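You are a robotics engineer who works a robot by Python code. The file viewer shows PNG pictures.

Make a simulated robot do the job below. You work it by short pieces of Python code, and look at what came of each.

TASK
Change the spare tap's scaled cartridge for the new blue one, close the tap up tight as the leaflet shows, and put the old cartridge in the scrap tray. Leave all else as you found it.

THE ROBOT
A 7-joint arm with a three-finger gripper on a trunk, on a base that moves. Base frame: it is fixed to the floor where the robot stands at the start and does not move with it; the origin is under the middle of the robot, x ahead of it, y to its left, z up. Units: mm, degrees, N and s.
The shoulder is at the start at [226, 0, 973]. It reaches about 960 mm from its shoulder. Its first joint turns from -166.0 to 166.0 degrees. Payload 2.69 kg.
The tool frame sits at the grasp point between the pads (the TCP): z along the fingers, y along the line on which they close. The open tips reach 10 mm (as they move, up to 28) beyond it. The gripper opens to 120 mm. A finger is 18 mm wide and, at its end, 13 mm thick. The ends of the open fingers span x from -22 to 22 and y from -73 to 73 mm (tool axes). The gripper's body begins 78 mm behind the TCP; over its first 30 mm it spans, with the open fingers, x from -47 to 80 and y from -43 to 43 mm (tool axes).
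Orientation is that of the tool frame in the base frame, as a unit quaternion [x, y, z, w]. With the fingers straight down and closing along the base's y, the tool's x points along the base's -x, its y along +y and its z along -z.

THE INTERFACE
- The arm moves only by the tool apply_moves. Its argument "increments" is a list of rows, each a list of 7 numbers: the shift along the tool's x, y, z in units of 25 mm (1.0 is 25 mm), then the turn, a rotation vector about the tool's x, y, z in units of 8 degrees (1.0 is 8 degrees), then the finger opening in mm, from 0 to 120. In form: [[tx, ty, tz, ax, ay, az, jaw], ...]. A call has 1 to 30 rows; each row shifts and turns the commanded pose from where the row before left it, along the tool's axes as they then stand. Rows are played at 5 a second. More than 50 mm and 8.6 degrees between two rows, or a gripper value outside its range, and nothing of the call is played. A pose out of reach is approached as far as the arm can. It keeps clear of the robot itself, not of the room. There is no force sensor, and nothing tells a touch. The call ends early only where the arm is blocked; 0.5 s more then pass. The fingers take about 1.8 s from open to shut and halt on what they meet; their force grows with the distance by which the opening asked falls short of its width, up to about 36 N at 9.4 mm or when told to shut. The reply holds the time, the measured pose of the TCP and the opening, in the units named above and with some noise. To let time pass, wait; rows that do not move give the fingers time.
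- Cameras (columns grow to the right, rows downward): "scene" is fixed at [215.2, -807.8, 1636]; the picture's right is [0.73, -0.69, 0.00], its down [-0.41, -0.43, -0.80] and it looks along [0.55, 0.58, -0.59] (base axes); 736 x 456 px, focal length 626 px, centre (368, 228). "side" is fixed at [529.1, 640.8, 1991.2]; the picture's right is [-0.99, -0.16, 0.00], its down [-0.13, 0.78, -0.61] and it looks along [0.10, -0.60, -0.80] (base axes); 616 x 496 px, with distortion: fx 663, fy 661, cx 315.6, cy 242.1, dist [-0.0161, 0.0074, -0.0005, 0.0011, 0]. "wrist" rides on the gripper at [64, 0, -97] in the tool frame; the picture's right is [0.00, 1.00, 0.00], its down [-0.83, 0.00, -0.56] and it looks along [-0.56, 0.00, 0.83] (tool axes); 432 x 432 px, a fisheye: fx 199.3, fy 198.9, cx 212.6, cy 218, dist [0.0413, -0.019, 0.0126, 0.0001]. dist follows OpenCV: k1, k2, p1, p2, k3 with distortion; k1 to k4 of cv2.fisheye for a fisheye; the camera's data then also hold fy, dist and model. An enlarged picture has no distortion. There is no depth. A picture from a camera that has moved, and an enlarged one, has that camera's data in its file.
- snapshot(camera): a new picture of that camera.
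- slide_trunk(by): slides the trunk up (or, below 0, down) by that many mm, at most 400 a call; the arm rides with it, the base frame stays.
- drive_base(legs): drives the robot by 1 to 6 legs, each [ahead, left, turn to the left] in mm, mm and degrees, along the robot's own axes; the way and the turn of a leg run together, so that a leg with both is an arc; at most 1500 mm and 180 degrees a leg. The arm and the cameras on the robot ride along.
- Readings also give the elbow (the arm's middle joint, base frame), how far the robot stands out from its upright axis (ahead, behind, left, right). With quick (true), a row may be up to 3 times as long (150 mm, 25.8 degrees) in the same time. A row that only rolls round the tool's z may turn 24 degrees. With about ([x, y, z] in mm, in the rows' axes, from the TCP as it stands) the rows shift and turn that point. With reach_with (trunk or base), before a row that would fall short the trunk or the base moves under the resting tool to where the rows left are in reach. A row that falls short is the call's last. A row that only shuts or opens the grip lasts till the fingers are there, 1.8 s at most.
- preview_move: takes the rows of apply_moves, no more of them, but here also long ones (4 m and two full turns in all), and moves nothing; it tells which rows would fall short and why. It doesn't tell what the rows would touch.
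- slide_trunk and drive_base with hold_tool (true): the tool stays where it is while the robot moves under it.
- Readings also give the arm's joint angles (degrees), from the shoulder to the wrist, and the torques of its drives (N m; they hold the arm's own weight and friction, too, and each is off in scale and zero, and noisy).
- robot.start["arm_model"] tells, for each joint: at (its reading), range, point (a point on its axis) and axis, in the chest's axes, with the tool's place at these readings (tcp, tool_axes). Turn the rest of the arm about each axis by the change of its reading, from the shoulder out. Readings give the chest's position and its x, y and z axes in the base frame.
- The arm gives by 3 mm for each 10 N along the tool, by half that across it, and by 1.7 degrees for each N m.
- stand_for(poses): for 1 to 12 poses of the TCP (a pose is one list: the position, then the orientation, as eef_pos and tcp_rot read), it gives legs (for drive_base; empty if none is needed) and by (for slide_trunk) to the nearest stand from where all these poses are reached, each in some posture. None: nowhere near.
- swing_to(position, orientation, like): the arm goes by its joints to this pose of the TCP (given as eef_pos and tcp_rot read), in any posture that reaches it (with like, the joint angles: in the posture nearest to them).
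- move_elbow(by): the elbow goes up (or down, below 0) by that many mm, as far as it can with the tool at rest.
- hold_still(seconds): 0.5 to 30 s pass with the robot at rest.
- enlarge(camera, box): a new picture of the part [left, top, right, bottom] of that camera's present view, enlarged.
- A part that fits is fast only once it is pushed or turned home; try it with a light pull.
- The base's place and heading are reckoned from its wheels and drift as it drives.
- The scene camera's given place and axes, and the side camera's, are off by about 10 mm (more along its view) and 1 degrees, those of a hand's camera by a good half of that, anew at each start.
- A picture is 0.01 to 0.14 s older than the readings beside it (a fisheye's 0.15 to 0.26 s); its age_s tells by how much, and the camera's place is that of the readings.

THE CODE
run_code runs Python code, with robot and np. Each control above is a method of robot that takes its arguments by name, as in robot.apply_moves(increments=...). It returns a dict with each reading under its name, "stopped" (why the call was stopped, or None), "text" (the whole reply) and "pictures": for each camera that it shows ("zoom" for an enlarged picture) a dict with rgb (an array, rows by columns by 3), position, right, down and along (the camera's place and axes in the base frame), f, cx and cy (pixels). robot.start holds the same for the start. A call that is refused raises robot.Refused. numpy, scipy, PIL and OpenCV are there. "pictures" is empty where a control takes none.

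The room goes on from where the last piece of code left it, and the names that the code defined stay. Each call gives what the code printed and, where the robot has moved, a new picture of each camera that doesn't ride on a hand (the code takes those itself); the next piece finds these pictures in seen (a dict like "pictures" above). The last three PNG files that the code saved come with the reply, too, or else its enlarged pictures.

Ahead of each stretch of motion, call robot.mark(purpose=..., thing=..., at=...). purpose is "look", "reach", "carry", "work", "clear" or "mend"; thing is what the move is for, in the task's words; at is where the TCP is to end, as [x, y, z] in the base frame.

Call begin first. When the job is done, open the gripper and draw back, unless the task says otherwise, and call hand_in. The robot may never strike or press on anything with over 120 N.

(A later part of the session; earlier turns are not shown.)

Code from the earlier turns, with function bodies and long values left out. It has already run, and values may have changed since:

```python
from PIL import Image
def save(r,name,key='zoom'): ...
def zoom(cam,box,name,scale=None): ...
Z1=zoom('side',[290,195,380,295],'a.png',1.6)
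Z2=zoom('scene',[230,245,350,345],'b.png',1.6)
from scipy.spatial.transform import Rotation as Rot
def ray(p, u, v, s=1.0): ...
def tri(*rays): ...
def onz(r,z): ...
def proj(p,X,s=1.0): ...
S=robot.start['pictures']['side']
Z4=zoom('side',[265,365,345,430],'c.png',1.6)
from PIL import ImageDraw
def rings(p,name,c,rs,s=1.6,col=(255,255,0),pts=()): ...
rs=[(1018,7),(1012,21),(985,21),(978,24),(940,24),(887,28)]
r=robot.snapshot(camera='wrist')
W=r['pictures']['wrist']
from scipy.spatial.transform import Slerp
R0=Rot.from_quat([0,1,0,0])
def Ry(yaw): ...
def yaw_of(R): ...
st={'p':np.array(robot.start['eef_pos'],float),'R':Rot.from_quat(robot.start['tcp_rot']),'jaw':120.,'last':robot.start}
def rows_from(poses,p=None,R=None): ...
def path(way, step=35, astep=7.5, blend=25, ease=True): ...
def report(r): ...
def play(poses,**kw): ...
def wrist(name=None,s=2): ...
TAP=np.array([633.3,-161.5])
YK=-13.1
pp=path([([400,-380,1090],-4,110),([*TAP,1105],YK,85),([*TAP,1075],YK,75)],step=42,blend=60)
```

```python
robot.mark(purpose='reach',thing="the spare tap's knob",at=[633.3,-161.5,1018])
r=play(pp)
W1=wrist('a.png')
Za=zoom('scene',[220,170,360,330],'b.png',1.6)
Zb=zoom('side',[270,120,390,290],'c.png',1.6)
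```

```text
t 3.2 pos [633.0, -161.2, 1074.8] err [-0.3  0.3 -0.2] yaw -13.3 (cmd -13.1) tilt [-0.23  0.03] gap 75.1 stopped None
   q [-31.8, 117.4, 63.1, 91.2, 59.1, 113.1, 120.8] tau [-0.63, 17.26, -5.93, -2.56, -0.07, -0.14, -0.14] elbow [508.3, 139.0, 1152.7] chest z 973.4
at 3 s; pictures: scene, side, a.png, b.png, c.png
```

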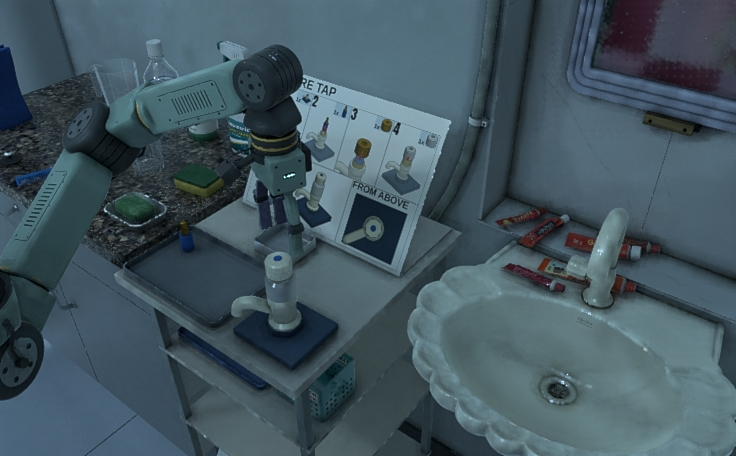

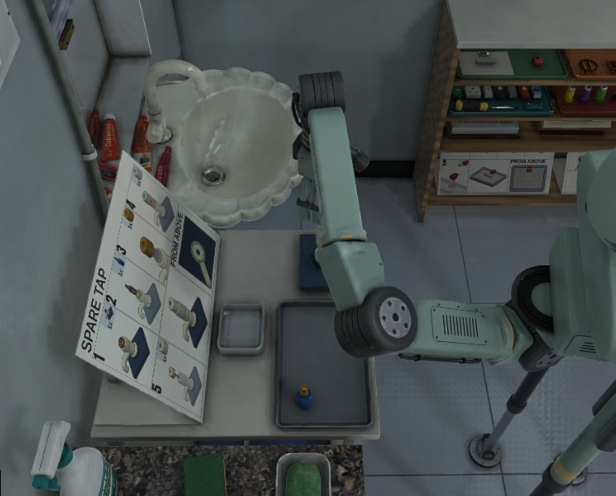

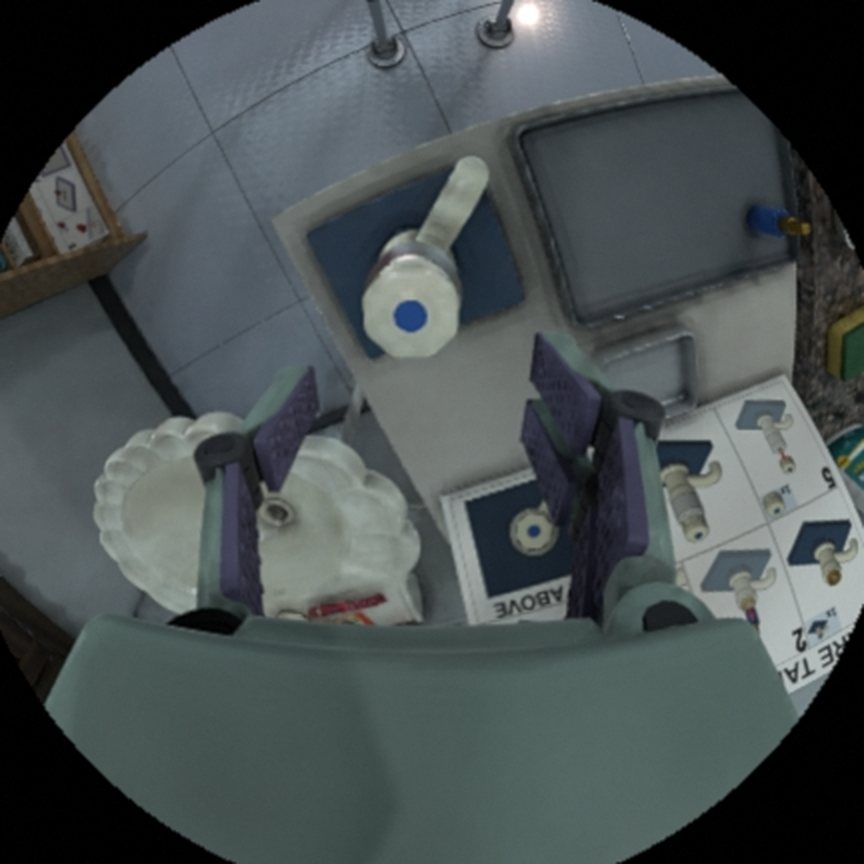

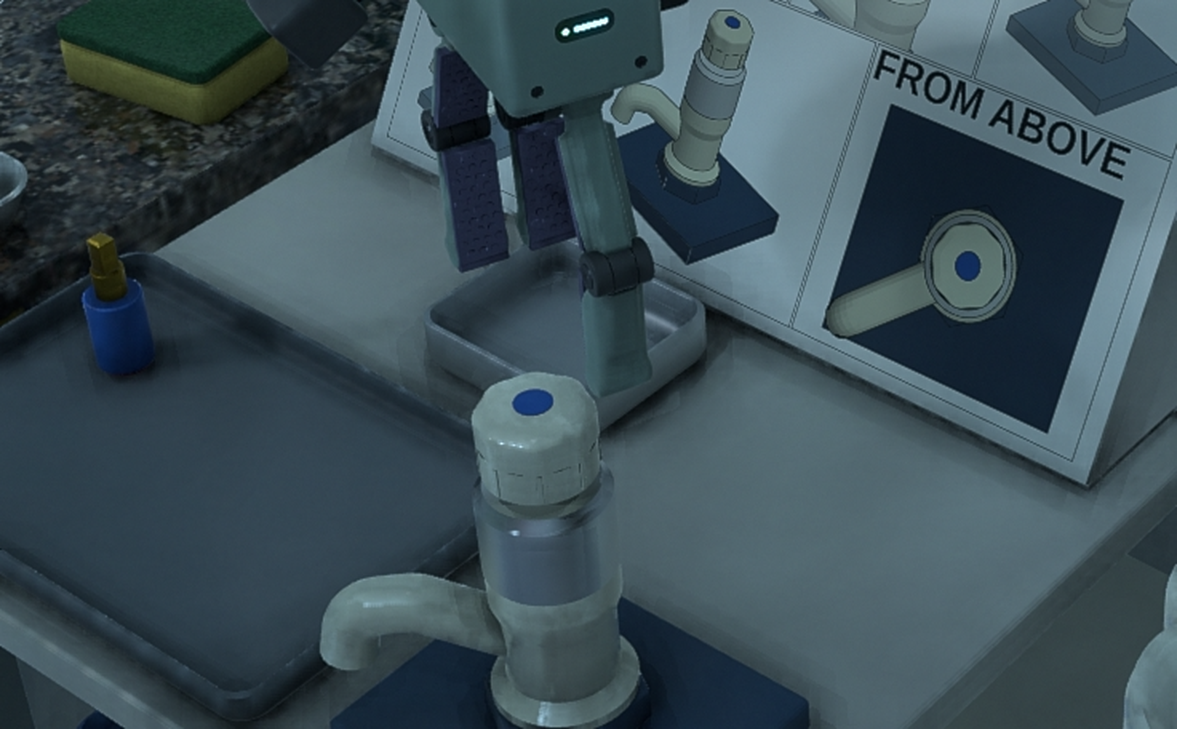

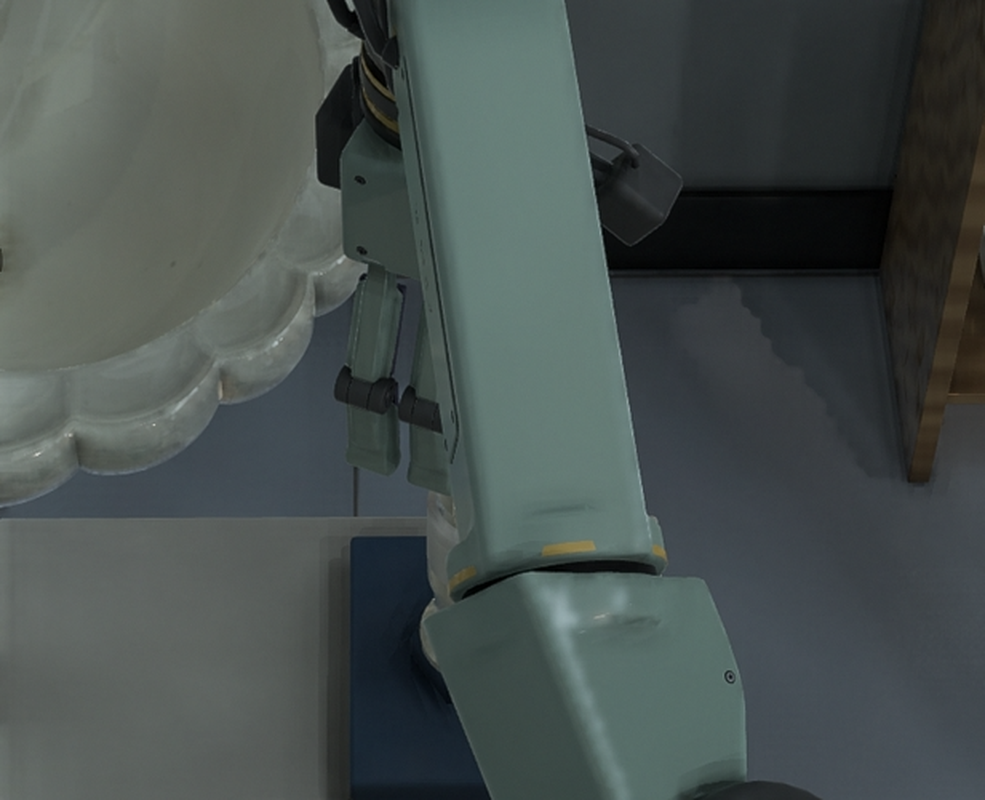

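```python
Wa=zoom('wrist',[120,120,300,300],'a.png',2.2)
Wb=zoom('wrist',[130,60,280,210],'b.png',2.2)
Za=zoom('scene',[240,185,330,275],'c.png',2)
for p in (Wa,Wb,Za): print(p['rgb'].shape,{a:b for a,b in p.items() if a!='rgb'})
L1=st['last']
```

```text
(432, 432, 3) {'position': array([ 572. , -146.5, 1172.3]), 'right': array([ 0.2261,  0.9741, -0.0022]), 'down': array([ 0.8125, -0.1873,  0.5519]), 'along': array([ 0.5372, -0.1266, -0.8338]), 'f': 413.3, 'cx': 223.0, 'cy': 237.7, 'age_s': 0.218}
(432, 432, 3) {'position': array([ 572. , -146.5, 1172.3]), 'right': array([ 0.2261,  0.9741, -0.0022]), 'down': array([ 0.8125, -0.1873,  0.5519]), 'along': array([ 0.5372, -0.1266, -0.8338]), 'f': 424.6, 'cx': 239.6, 'cy': 449.0, 'age_s': 0.218}
(456, 736, 3) {'position': array([ 215.2, -807.8, 1636. ]), 'right': array([ 0.7266, -0.687 ,  0.    ]), 'down': array([-0.4085, -0.4321, -0.804 ]), 'along': array([ 0.5524,  0.5842, -0.5946]), 'f': 3173.9, 'cx': 788.5, 'cy': 217.9, 'age_s': 0.1}
at 3 s; pictures: a.png, b.png, c.png
```

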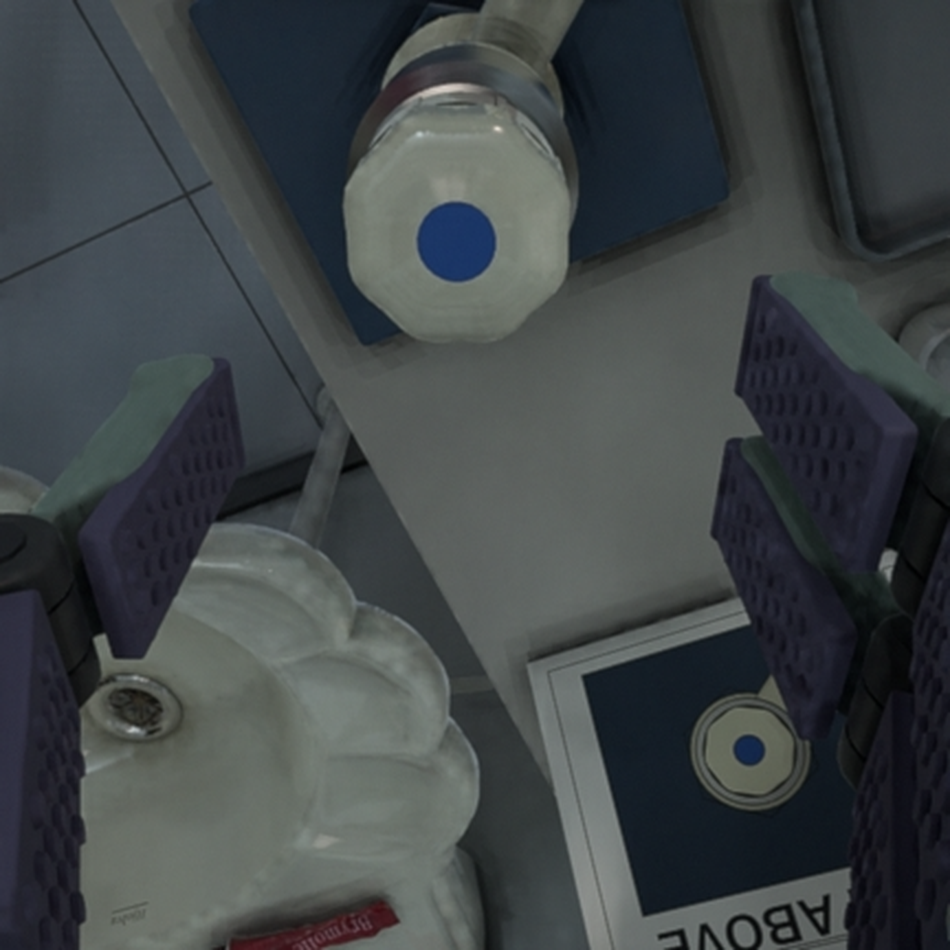

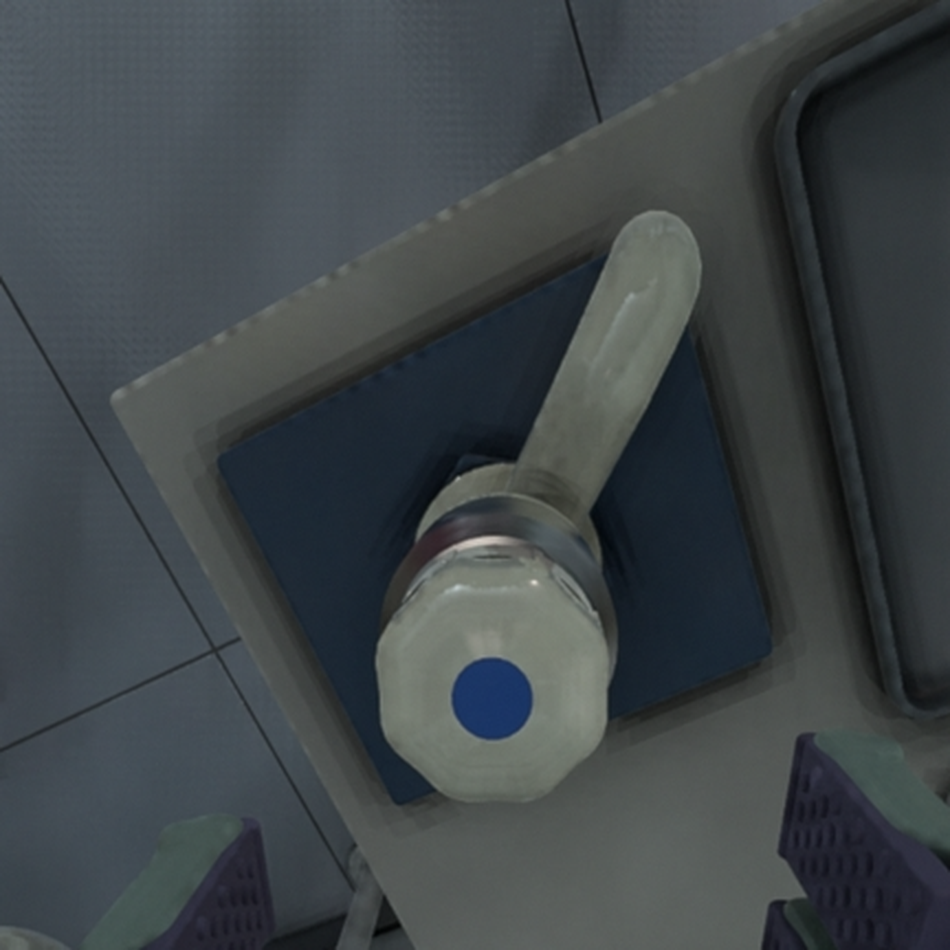

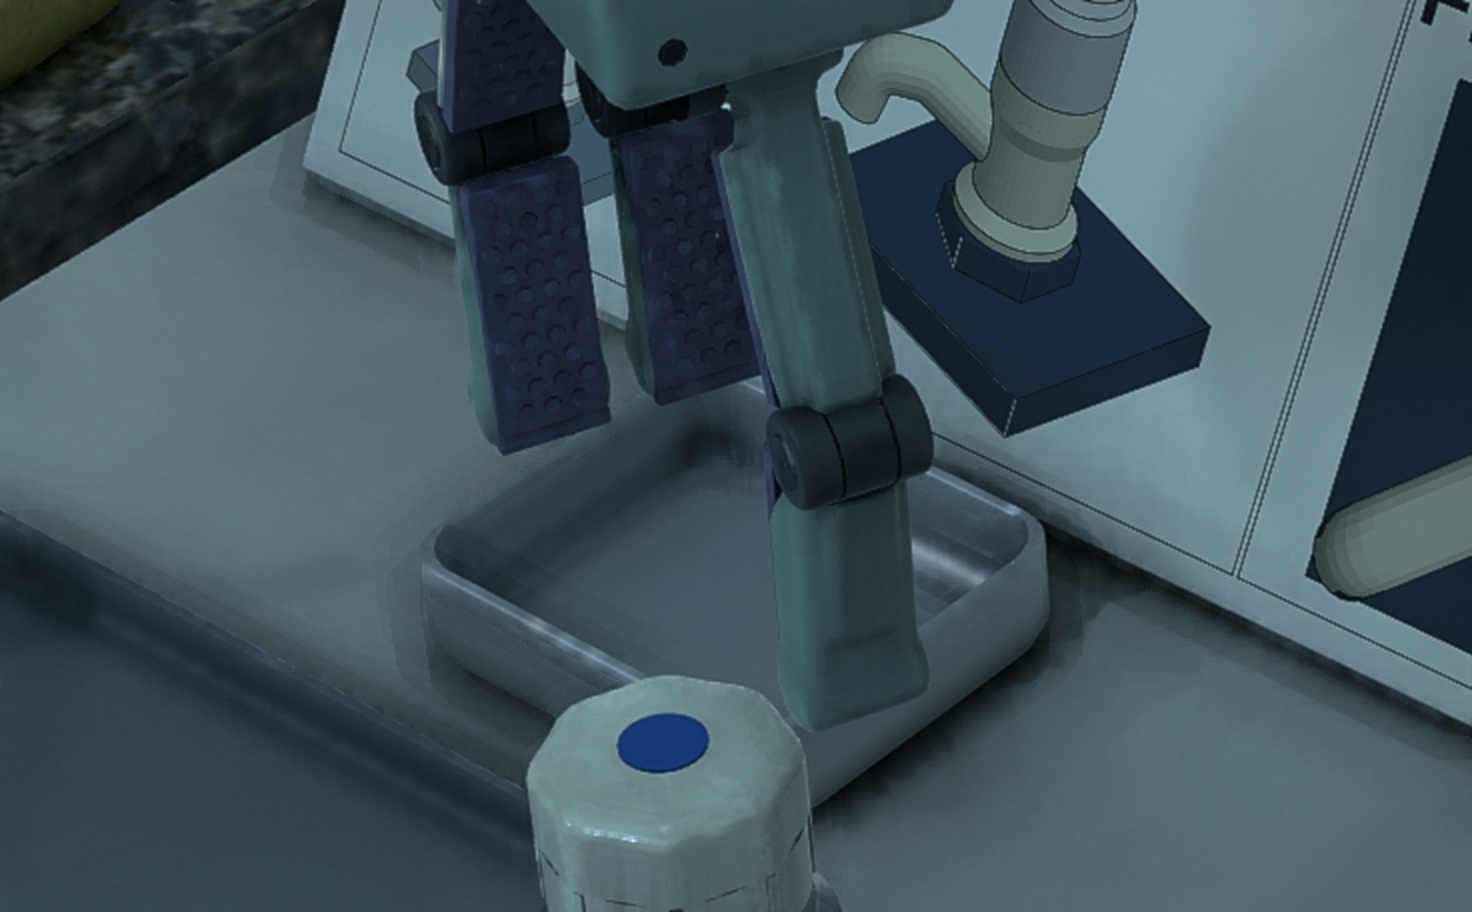

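```python
from scipy.optimize import least_squares
def pose_of(r): return np.array(r['eef_pos'],float),Rot.from_quat(r['tcp_rot'])
WP=np.array([64,0,-97.]); 
# nominal wrist camera in the tool frame, from the pictures' data
p1,R1=pose_of(L1)
print(R1.inv().apply(Wa['position']-p1),R1.inv().apply([Wa['right'],Wa['down'],Wa['along']]))
r=robot.hold_still if False else None
for i in range(4):
    w=robot.snapshot(camera='wrist'); print(w.keys()); W=w['pictures']['wrist']; print(W['position'],W['right'],W['along'])
```

```text
[ 63.13272437   0.19909766 -97.24998444] [[ 0.00450036  0.99998677  0.00175368]
 [-0.83159415  0.00475934 -0.55521137]
 [-0.55522488  0.00101459  0.83159975]]
dict_keys(['stopped', 'text', 'taken', 'pictures'])
[ 572.  -146.5 1172.3] [ 0.2261  0.9741 -0.0022] [ 0.5372 -0.1266 -0.8338]
dict_keys(['stopped', 'text', 'taken', 'pictures'])
[ 572.  -146.5 1172.3] [ 0.2261  0.9741 -0.0022] [ 0.5372 -0.1266 -0.8338]
dict_keys(['stopped', 'text', 'taken', 'pictures'])
[ 572.  -146.5 1172.3] [ 0.2261  0.9741 -0.0022] [ 0.5372 -0.1266 -0.8338]
dict_keys(['stopped', 'text', 'taken', 'pictures'])
[ 572.  -146.5 1172.3] [ 0.2261  0.9741 -0.0022] [ 0.5372 -0.1266 -0.8338]
at 3 s; pictures: none, as the robot has not moved
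```

```python
a_=np.arctan2(0.5552,0.8316)
WR=np.array([[0,1,0],[-np.cos(a_),0,-np.sin(a_)],[-np.sin(a_),0,np.cos(a_)]])  # rows right,down,along in tool axes
WP=np.array([63.3,0,-97.5])
def norm_xy(p,u,v,s):
    o,d=ray(p,u,v,s); M=np.array([p['right'],p['down'],p['along']],float); c=np.linalg.solve(M.T,d); return c[:2]/c[2]
def camM(p):
    M=np.array([p['right'],p['down'],p['along']],float); U,_,V=np.linalg.svd(M); return U@V
FR={}  # frames: name->(p,R)
def frame(name,W=None,r=None):
    r=st['last'] if r is None else r
    p,R=pose_of(r)
    if W is not None:
        R2=Rot.from_matrix(camM(W).T@WR); p2=W['position']-R2.apply(WP)
        print('frame',name,'reading',p,round(yaw_of(R),2),'cam',p2.round(1),round(yaw_of(R2),2),np.degrees(R2.apply([0,0,1])[:2]).round(2))
        p=(p+p2)/2; R=Rot.concatenate([R,R2]).mean()
    FR[name]=(p,R)
OBS=[]; VAR={}
def var(n,x0,sig): VAR[n]=(np.atleast_1d(np.array(x0,float)),np.atleast_1d(np.array(sig,float))*np.ones(np.size(x0)))
for c in ('scene','side'): var(c+'_p',[0,0,0],10); var(c+'_r',[0,0,0],1.0)
var('wrist_p',[0,0,0],4); var('wrist_r',[0,0,0],0.6)
def ob(cam,fr,p,u,v,s,fn,sig=1.5):
    OBS.append((cam,fr,norm_xy(p,u,v,s),fn,sig/(p['f']*s)))
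def fpose(V,fr):
    p,R=FR[fr]
    if 'f_'+fr in V: d=V['f_'+fr]; return p+d[:3],R*Rot.from_rotvec(np.radians(d[3:]))
    return p,R
def campose(V,cam,fr=None):
    dr=Rot.from_rotvec(np.radians(V[cam+'_r'])).as_matrix()
    if cam=='wrist':
        p,R=fpose(V,fr); return p+R.apply(WP+V['wrist_p']),dr@WR@R.as_matrix().T
    q=robot.start['pictures'][cam]; return q['position']+V[cam+'_p'],dr@CM[cam]
CM={c:camM(robot.start['pictures'][c]) for c in ('scene','side')}
def Wd(n): return lambda V:V[n]
def Tl(fr,f):
    def g(V):
        p,R=fpose(V,fr); return p+R.apply(f(V))
    return g
def solve(show=True):
    global SOL
    for fr in FR:
        if 'f_'+fr not in VAR: var('f_'+fr,[0]*6,[.3,.3,.3,.12,.12,.12])
    names=list(VAR); idx=np.cumsum([0]+[len(VAR[n][0]) for n in names])
    x0=np.concatenate([VAR[n][0] for n in names]); sg=np.concatenate([VAR[n][1] for n in names])
    xi=np.concatenate([SOL.get(n,VAR[n][0]) for n in names])
    un=lambda x:{n:x[idx[i]:idx[i+1]] for i,n in enumerate(names)}
    def res(x):
        V=un(x); out=[(x-x0)/sg]; cc={}
        for cam,fr,xy,fn,s in OBS:
            k=(cam,fr if cam=='wrist' else None)
            if k not in cc: cc[k]=campose(V,cam,fr)
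            o,M=cc[k]; c=M@(fn(V)-o); out.append((c[:2]/c[2]-xy)/s)
        return np.concatenate(out)
    s=least_squares(res,xi,loss='soft_l1',f_scale=2.5); SOL=un(s.x)
    cov=np.linalg.inv(s.jac.T@s.jac); sd=un(np.sqrt(np.diag(cov)))
    if show:
        for n in names:
            if not n.startswith('f_'): print(n,SOL[n].round(2),'+-',sd[n].round(2))
        rr=s.fun[len(x0):].reshape(-1,2); print('res',np.linalg.norm(rr,axis=1).round(1))
SOL={}
frame('A',Wa,L1)
var('tap',[633,-161,1018],50)
for n,x in [('P1',[703,-220]),('P2',[589,-239]),('P3',[567,-105]),('P4',[680,-86])]: var(n,x,50)
var('zpl',[869],50); var('tc',[568,-270,853],50); var('ctip',[629,152,930],50)
PL=lambda n:(lambda V:np.array([*V[n],V['zpl'][0]]))
var('tip75',[23],5); var('padL',[38],10)
pad=lambda fr,x,y,tip,top=0:Tl(fr,lambda V:np.array([x,y,V[tip][0]-top*V['padL'][0]]))
g=37.55
ob('wrist','A',Wa,456.5,241.5,2.2,Wd('tap'),1); ob('side',None,Z1,445,154,1.6,Wd('tap'),1); ob('scene',None,Z2,499,96.5,1.6,Wd('tap'),1); ob('scene',None,Za,663,742,2,Wd('tap'),1)
for x,y,t,u,v in [(9,-g,0,229,361),(-9,-g,0,244,462),(22,g,0,755,277),(4,g,0,735,392),(-4,g,0,727,440),(-22,g,0,711,531),(9,-g,1,100,541),(-9,-g,1,143,657),(22,g,1,897,432),(-22,g,1,803,738)]:
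    ob('wrist','A',Wa,u,v,2.2,pad('A',x,y,'tip75',t),3 if t==0 else 6)
for x,y,t,u,v in [(22,g,0,503,453),(4,g,0,609,421),(-4,g,0,660,404),(22,g,1,463,188),(4,g,1,577,160)]:
    ob('scene','A',Za,u,v,2,pad('A',x,y,'tip75',t),3 if t==0 else 6)
ob('side',None,Z1,211,312,1.6,PL('P1'),3);ob('scene',None,Z2,942,575,1.6,PL('P1'),3);ob('wrist','A',Wb,397,805,2.2,PL('P1'),3)
ob('side',None,Z1,643,311,1.6,PL('P2'),3);ob('wrist','A',Wb,217,460,2.2,PL('P2'),3)
ob('side',None,Z1,665,733,1.6,PL('P3'),3);ob('scene',None,Z2,175,610,1.6,PL('P3'),3)
ob('side',None,Z1,210,735,1.6,PL('P4'),3);ob('wrist','A',Wb,773,653,2.2,PL('P4'),3)
ob('side',None,Z1,732,277,1.6,Wd('tc'),3);ob('wrist','A',Wb,109,397,2.2,Wd('tc'),3)
Zc=zoom('scene',[160,210,220,265],'a.png',1.6)
Wc=zoom('wrist',[355,80,425,150],'b.png',2)
ob('side',None,Z4,483,275,1.6,Wd('ctip'),2)
solve()
```

```text
frame A reading [ 633.  -161.2 1074.8] -13.33 cam [ 633.2 -160.9 1074.6] -13.07 [-0.25 -0.07]
scene_p [-11.57   0.61  -2.64] +- [7.12 7.93 7.25]
scene_r [ 0.05  0.24 -0.45] +- [0.47 0.41 0.29]
side_p [-11.59 -16.7   -2.21] +- [7.24 7.94 8.13]
side_r [ 0.51 -0.21 -0.06] +- [0.34 0.33 0.37]
wrist_p [-2.07  0.99 -2.18] +- [0.68 0.78 3.12]
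wrist_r [-0.61 -0.06  0.29] +- [0.3  0.31 0.24]
tap [ 615.21 -162.03 1019.68] +- [0.47 0.42 3.31]
P1 [ 683.16 -218.65] +- [1.36 1.2 ]
P2 [ 571.14 -237.26] +- [1.25 1.4 ]
P3 [ 548.06 -104.98] +- [1.17 1.33]
P4 [660.73 -87.36] +- [1.28 1.21]
zpl [871.07] +- [4.14]
tc [ 549.23 -267.25  852.27] +- [1.41 2.8  6.25]
ctip [610.49 151.57 928.58] +- [ 4.57 20.49 45.55]
tip75 [25.13] +- [3.17]
padL [48.31] +- [0.64]
res [0.9 0.3 0.3 0.9 2.  0.5 2.4 0.9 1.1 1.  1.9 2.8 3.  3.6 0.2 1.4 0.8 1.4
 0.6 0.8 0.3 1.  1.1 0.9 0.8 0.7 0.7 0.9 0.7 0.6 0. ]
at 3 s; pictures: a.png, b.png
```

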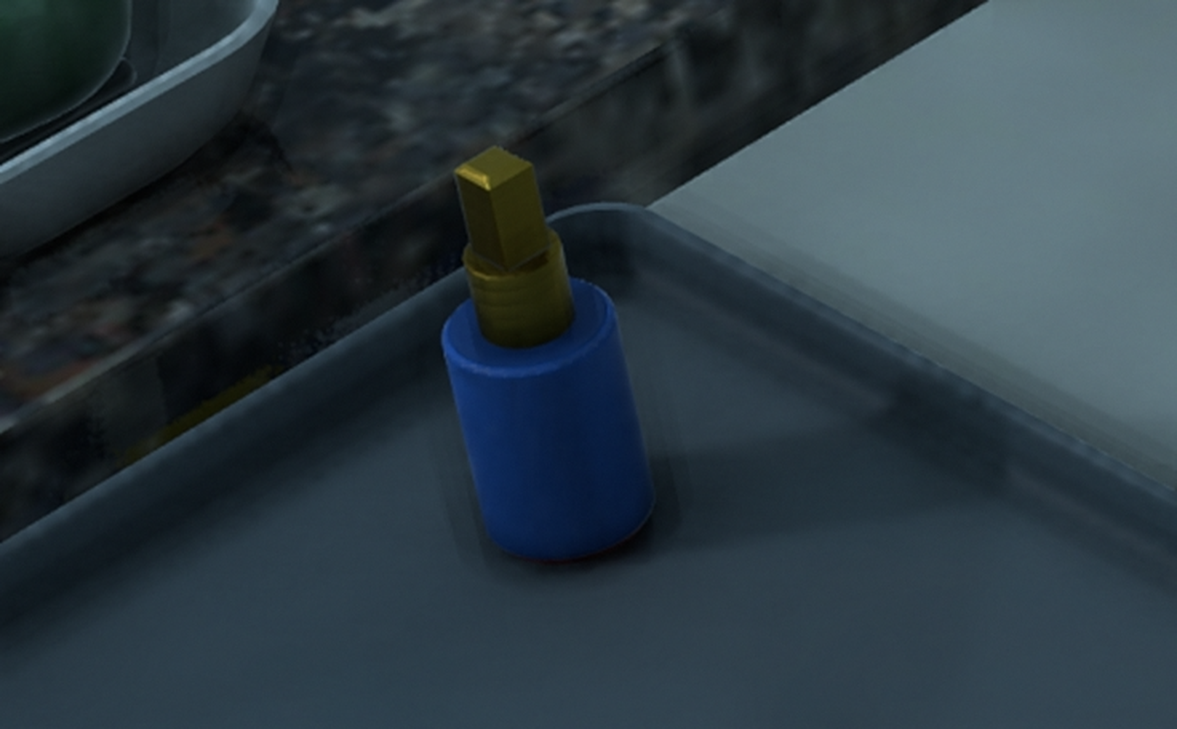

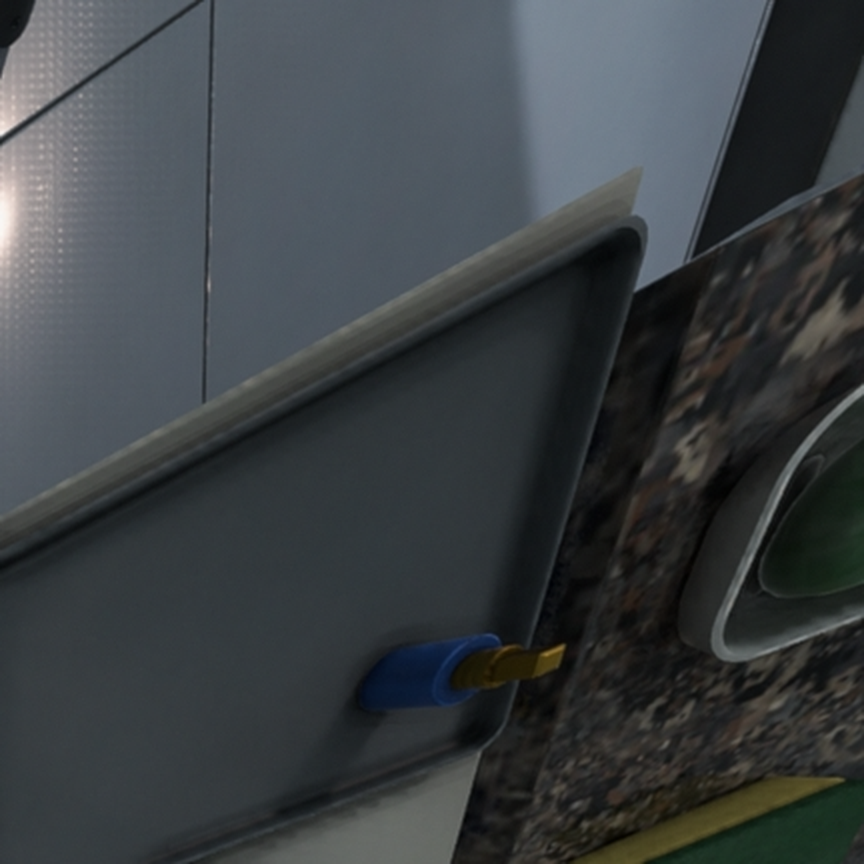

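```python
ob('scene',None,Zc,495,168,1.6,Wd('ctip'),2); ob('wrist','A',Wc,563,657,2,Wd('ctip'),3)
solve()
TAP=SOL['tap'][:2].copy()
robot.mark(purpose='reach',thing="the spare tap's knob",at=[*map(float,TAP),1021])
r=play(path([([*TAP,1055],YK,68),([*TAP,1021],YK,58)],step=16,blend=10))
Wa=zoom('wrist',[130,125,300,295],'a.png',2.2)
Za=zoom('scene',[235,215,325,305],'b.png',2)
```

```text
scene_p [-8.48  3.19  0.26] +- [5.72 5.58 6.51]
scene_r [ 0.33  0.28 -0.34] +- [0.34 0.3  0.26]
side_p [-11.16 -18.43  -0.61] +- [6.26 7.77 7.9 ]
side_r [ 0.63 -0.21 -0.09] +- [0.31 0.3  0.28]
wrist_p [-2.13  0.84 -1.76] +- [0.67 0.72 3.07]
wrist_r [-0.63 -0.12  0.24] +- [0.29 0.28 0.22]
tap [ 615.25 -161.98 1019.28] +- [0.46 0.42 3.27]
P1 [ 683.28 -218.54] +- [1.34 1.19]
P2 [ 571.15 -237.11] +- [1.23 1.38]
P3 [ 548.04 -105.05] +- [1.14 1.29]
P4 [660.9 -87.2] +- [1.25 1.18]
zpl [870.15] +- [4.01]
tc [ 549.21 -267.08  851.27] +- [1.37 2.69 5.92]
ctip [611.05 150.02 924.54] +- [1.57 2.26 4.11]
tip75 [25.6] +- [3.11]
padL [48.38] +- [0.64]
res [1.  0.3 0.2 1.  2.  0.5 2.5 1.1 1.2 0.9 2.  2.8 2.9 3.5 0.3 1.6 0.8 1.4
 0.7 0.8 0.3 1.  1.1 1.  0.7 0.6 0.5 0.7 0.7 0.6 0.  0.1 0.3]
t 5.1 pos [616.5, -162.3, 1020.9] err [ 1.3 -0.3 -0.1] yaw -13.3 (cmd -13.1) tilt [-0.1   0.13] gap 63.0 stopped None
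   q [-34.8, 113.1, 64.3, 101.8, 60.6, 108.2, 116.1] tau [-0.46, 15.84, -6.21, -2.23, -0.12, -0.16, -0.14] elbow [509.0, 158.0, 1126.8] chest z 973.4
at 5 s; pictures: scene, side, a.png, b.png
```

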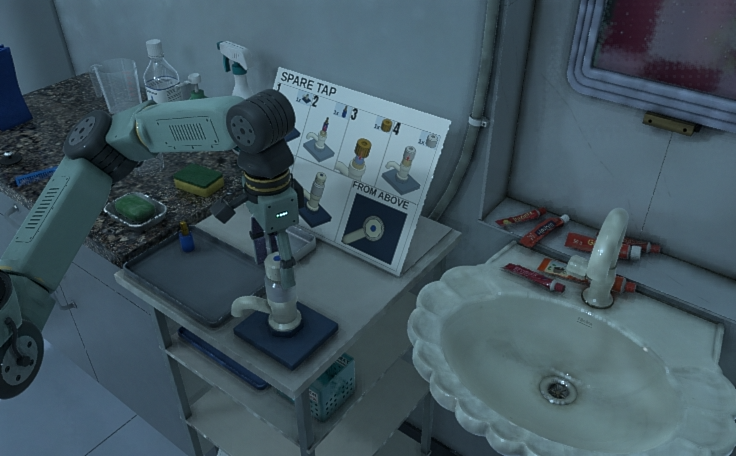

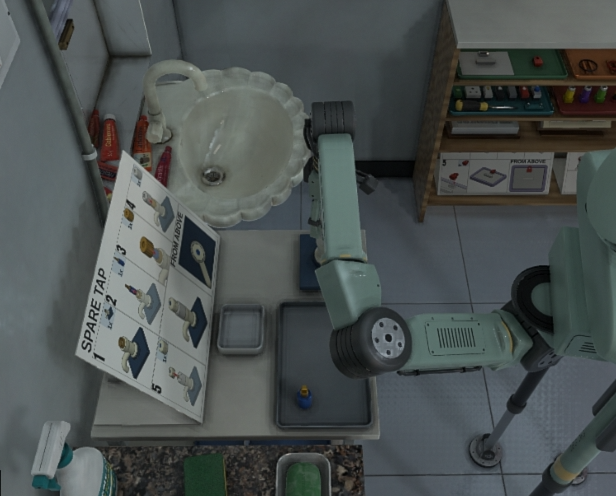

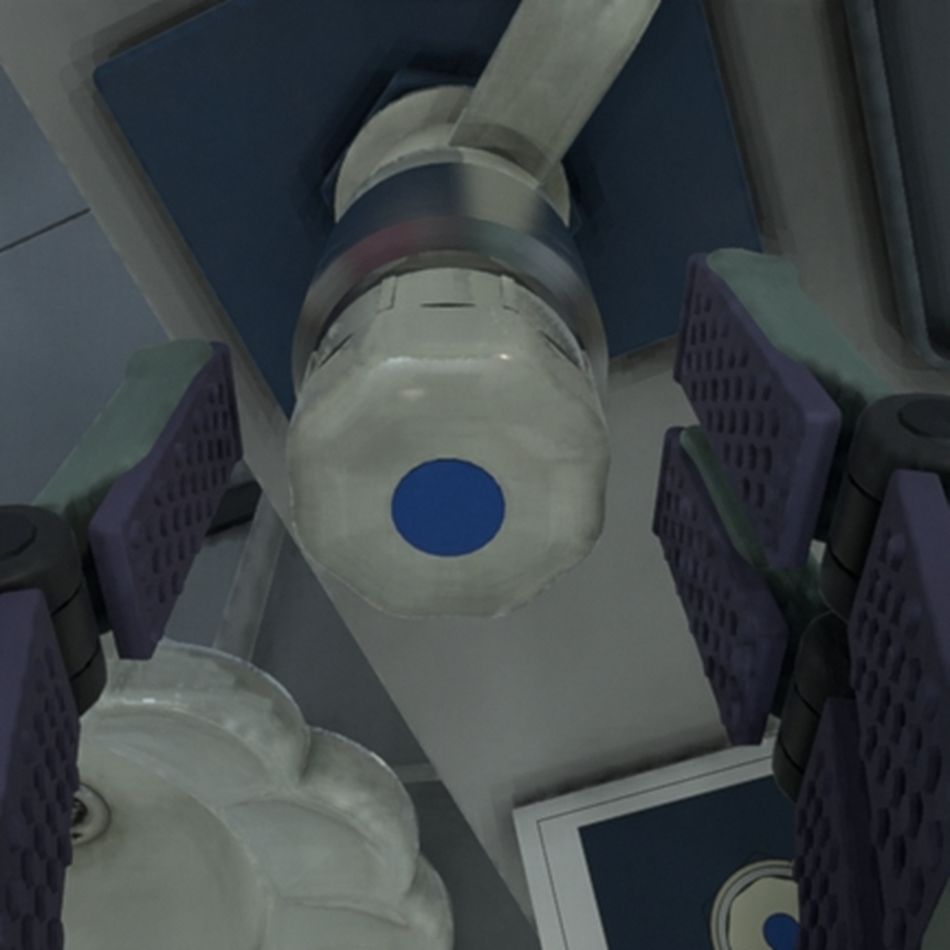

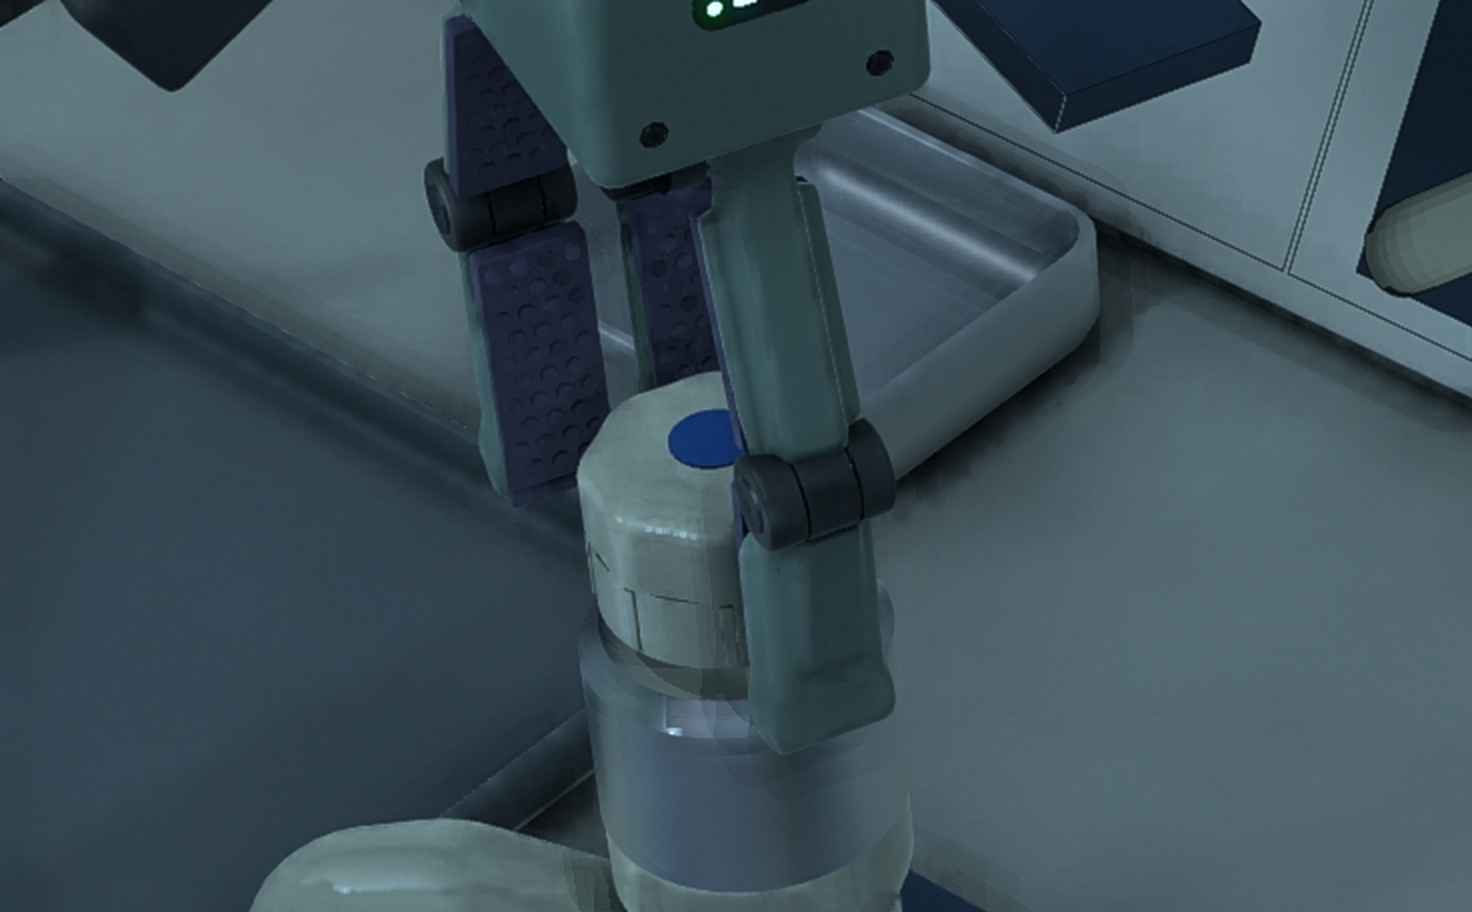

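```python
frame('B',Wa)
var('gB',[30],3); var('tipB',[26.5],3)
padg=lambda fr,x,sy,gn,tip,top=0:Tl(fr,lambda V:np.array([x,sy*V[gn][0],V[tip][0]-top*V['padL'][0]]))
ob('wrist','B',Wa,448,507,2.2,Wd('tap'),1); ob('scene',None,Za,714,438.5,2,Wd('tap'),2)
for x,y,t,u,v in [(9,-1,0,227,345),(-9,-1,0,243,455),(22,1,0,692,257),(4,1,0,674,380),(-4,1,0,668,431),(-22,1,0,653,527)]:
    ob('wrist','B',Wa,u,v,2.2,padg('B',x,y,'gB','tipB',t),3 if t==0 else 6)
ob('scene','B',Za,513,506,2,padg('B',22,1,'gB','tipB'),3)
ob('wrist','B',Wa,93,72,2.2,PL('P2'),3)
solve()
pB,RB=fpose(SOL,'B'); print('tap in tool',RB.inv().apply(SOL['tap']-pB),pB)
def fix(p,cam,fr=None):
    q=dict(p); o,M=campose(SOL,cam,fr); q['position']=o; q['right'],q['down'],q['along']=M; return q
```

```text
frame B reading [ 616.5 -162.3 1020.9] -13.33 cam [ 616.2 -161.8 1020.1] -12.95 [-0.    0.12]
scene_p [-5.93  9.01 -3.11] +- [5.29 5.08 5.96]
scene_r [ 0.28  0.18 -0.1 ] +- [0.32 0.29 0.23]
side_p [-15.22 -22.63  -7.13] +- [5.99 7.55 7.77]
side_r [ 0.5   0.03 -0.17] +- [0.3  0.28 0.27]
wrist_p [-1.09  0.82 -1.77] +- [0.63 0.68 2.17]
wrist_r [-0.16 -0.13  0.32] +- [0.26 0.27 0.18]
tap [ 616.04 -162.33 1020.96] +- [0.41 0.29 2.23]
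P1 [ 684.52 -218.65] +- [1.15 1.02]
P2 [ 573.15 -237.6 ] +- [0.95 1.04]
P3 [ 549.87 -106.18] +- [0.97 1.1 ]
P4 [662.12 -88.33] +- [1.12 1.03]
zpl [872.84] +- [2.81]
tc [ 551.55 -267.37  853.58] +- [1.17 2.54 5.13]
ctip [611.95 147.23 925.97] +- [1.42 2.07 3.03]
tip75 [24.91] +- [2.16]
padL [47.86] +- [0.62]
gB [30.86] +- [0.23]
tipB [25.86] +- [2.17]
res [2.6 0.3 0.2 0.8 1.9 0.5 2.1 0.8 0.9 1.  2.3 2.9 3.1 3.6 0.1 1.3 0.5 1.6
 0.9 0.9 0.3 0.5 1.2 1.2 0.5 0.5 0.5 0.6 0.9 0.7 0.1 0.1 0.3 0.6 0.5 0.9
 0.8 2.  0.5 0.5 2.1 0.6 0.5]
tap in tool [-0.38413137 -0.41263345 -0.77353671] [ 615.76372663 -161.84276    1020.18884503]
at 5 s; pictures: none, as the robot has not moved
```

```python
def grip(j):
    return play([(st['p'].copy(),st['R'],j)])
r=grip(25)
Wa=zoom('wrist',[130,125,300,295],'a.png',2.2); frame('C',Wa)
robot.mark(purpose='work',thing="the spare tap's knob",at=[*map(float,TAP),1056])
r=play(path([([*TAP,1056],YK,25)],step=6))
Wb=zoom('wrist',[130,125,300,295],'b.png',2.2)
Za=zoom('scene',[235,225,345,345],'c.png',2)
```

```text
t 6.1 pos [616.3, -162.6, 1020.8] err [ 1.1 -0.6 -0.2] yaw -13.3 (cmd -13.1) tilt [-0.11  0.01] gap 40.4 stopped None
   q [-34.7, 113.1, 64.3, 101.8, 60.6, 108.2, 116.1] tau [-1.07, 15.65, -6.07, -2.81, 0.08, 0.04, -0.11] elbow [509.0, 158.0, 1126.8] chest z 973.4
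frame C reading [ 616.3 -162.6 1020.8] -13.33 cam [ 615.8 -162.  1019.9] -12.96 [-0.03  0.1 ]
t 8.0 pos [616.2, -161.2, 1056.0] err [1.  0.8 0. ] yaw -13.3 (cmd -13.1) tilt [-0.11  0.01] gap 40.4 stopped None
   q [-33.6, 115.7, 62.2, 97.0, 58.8, 111.4, 117.3] tau [-0.07, 16.58, -6.03, -2.79, -0.21, -0.08, -0.11] elbow [505.7, 148.2, 1144.7] chest z 973.4
at 8 s; pictures: scene, side, a.png, b.png, c.png
```

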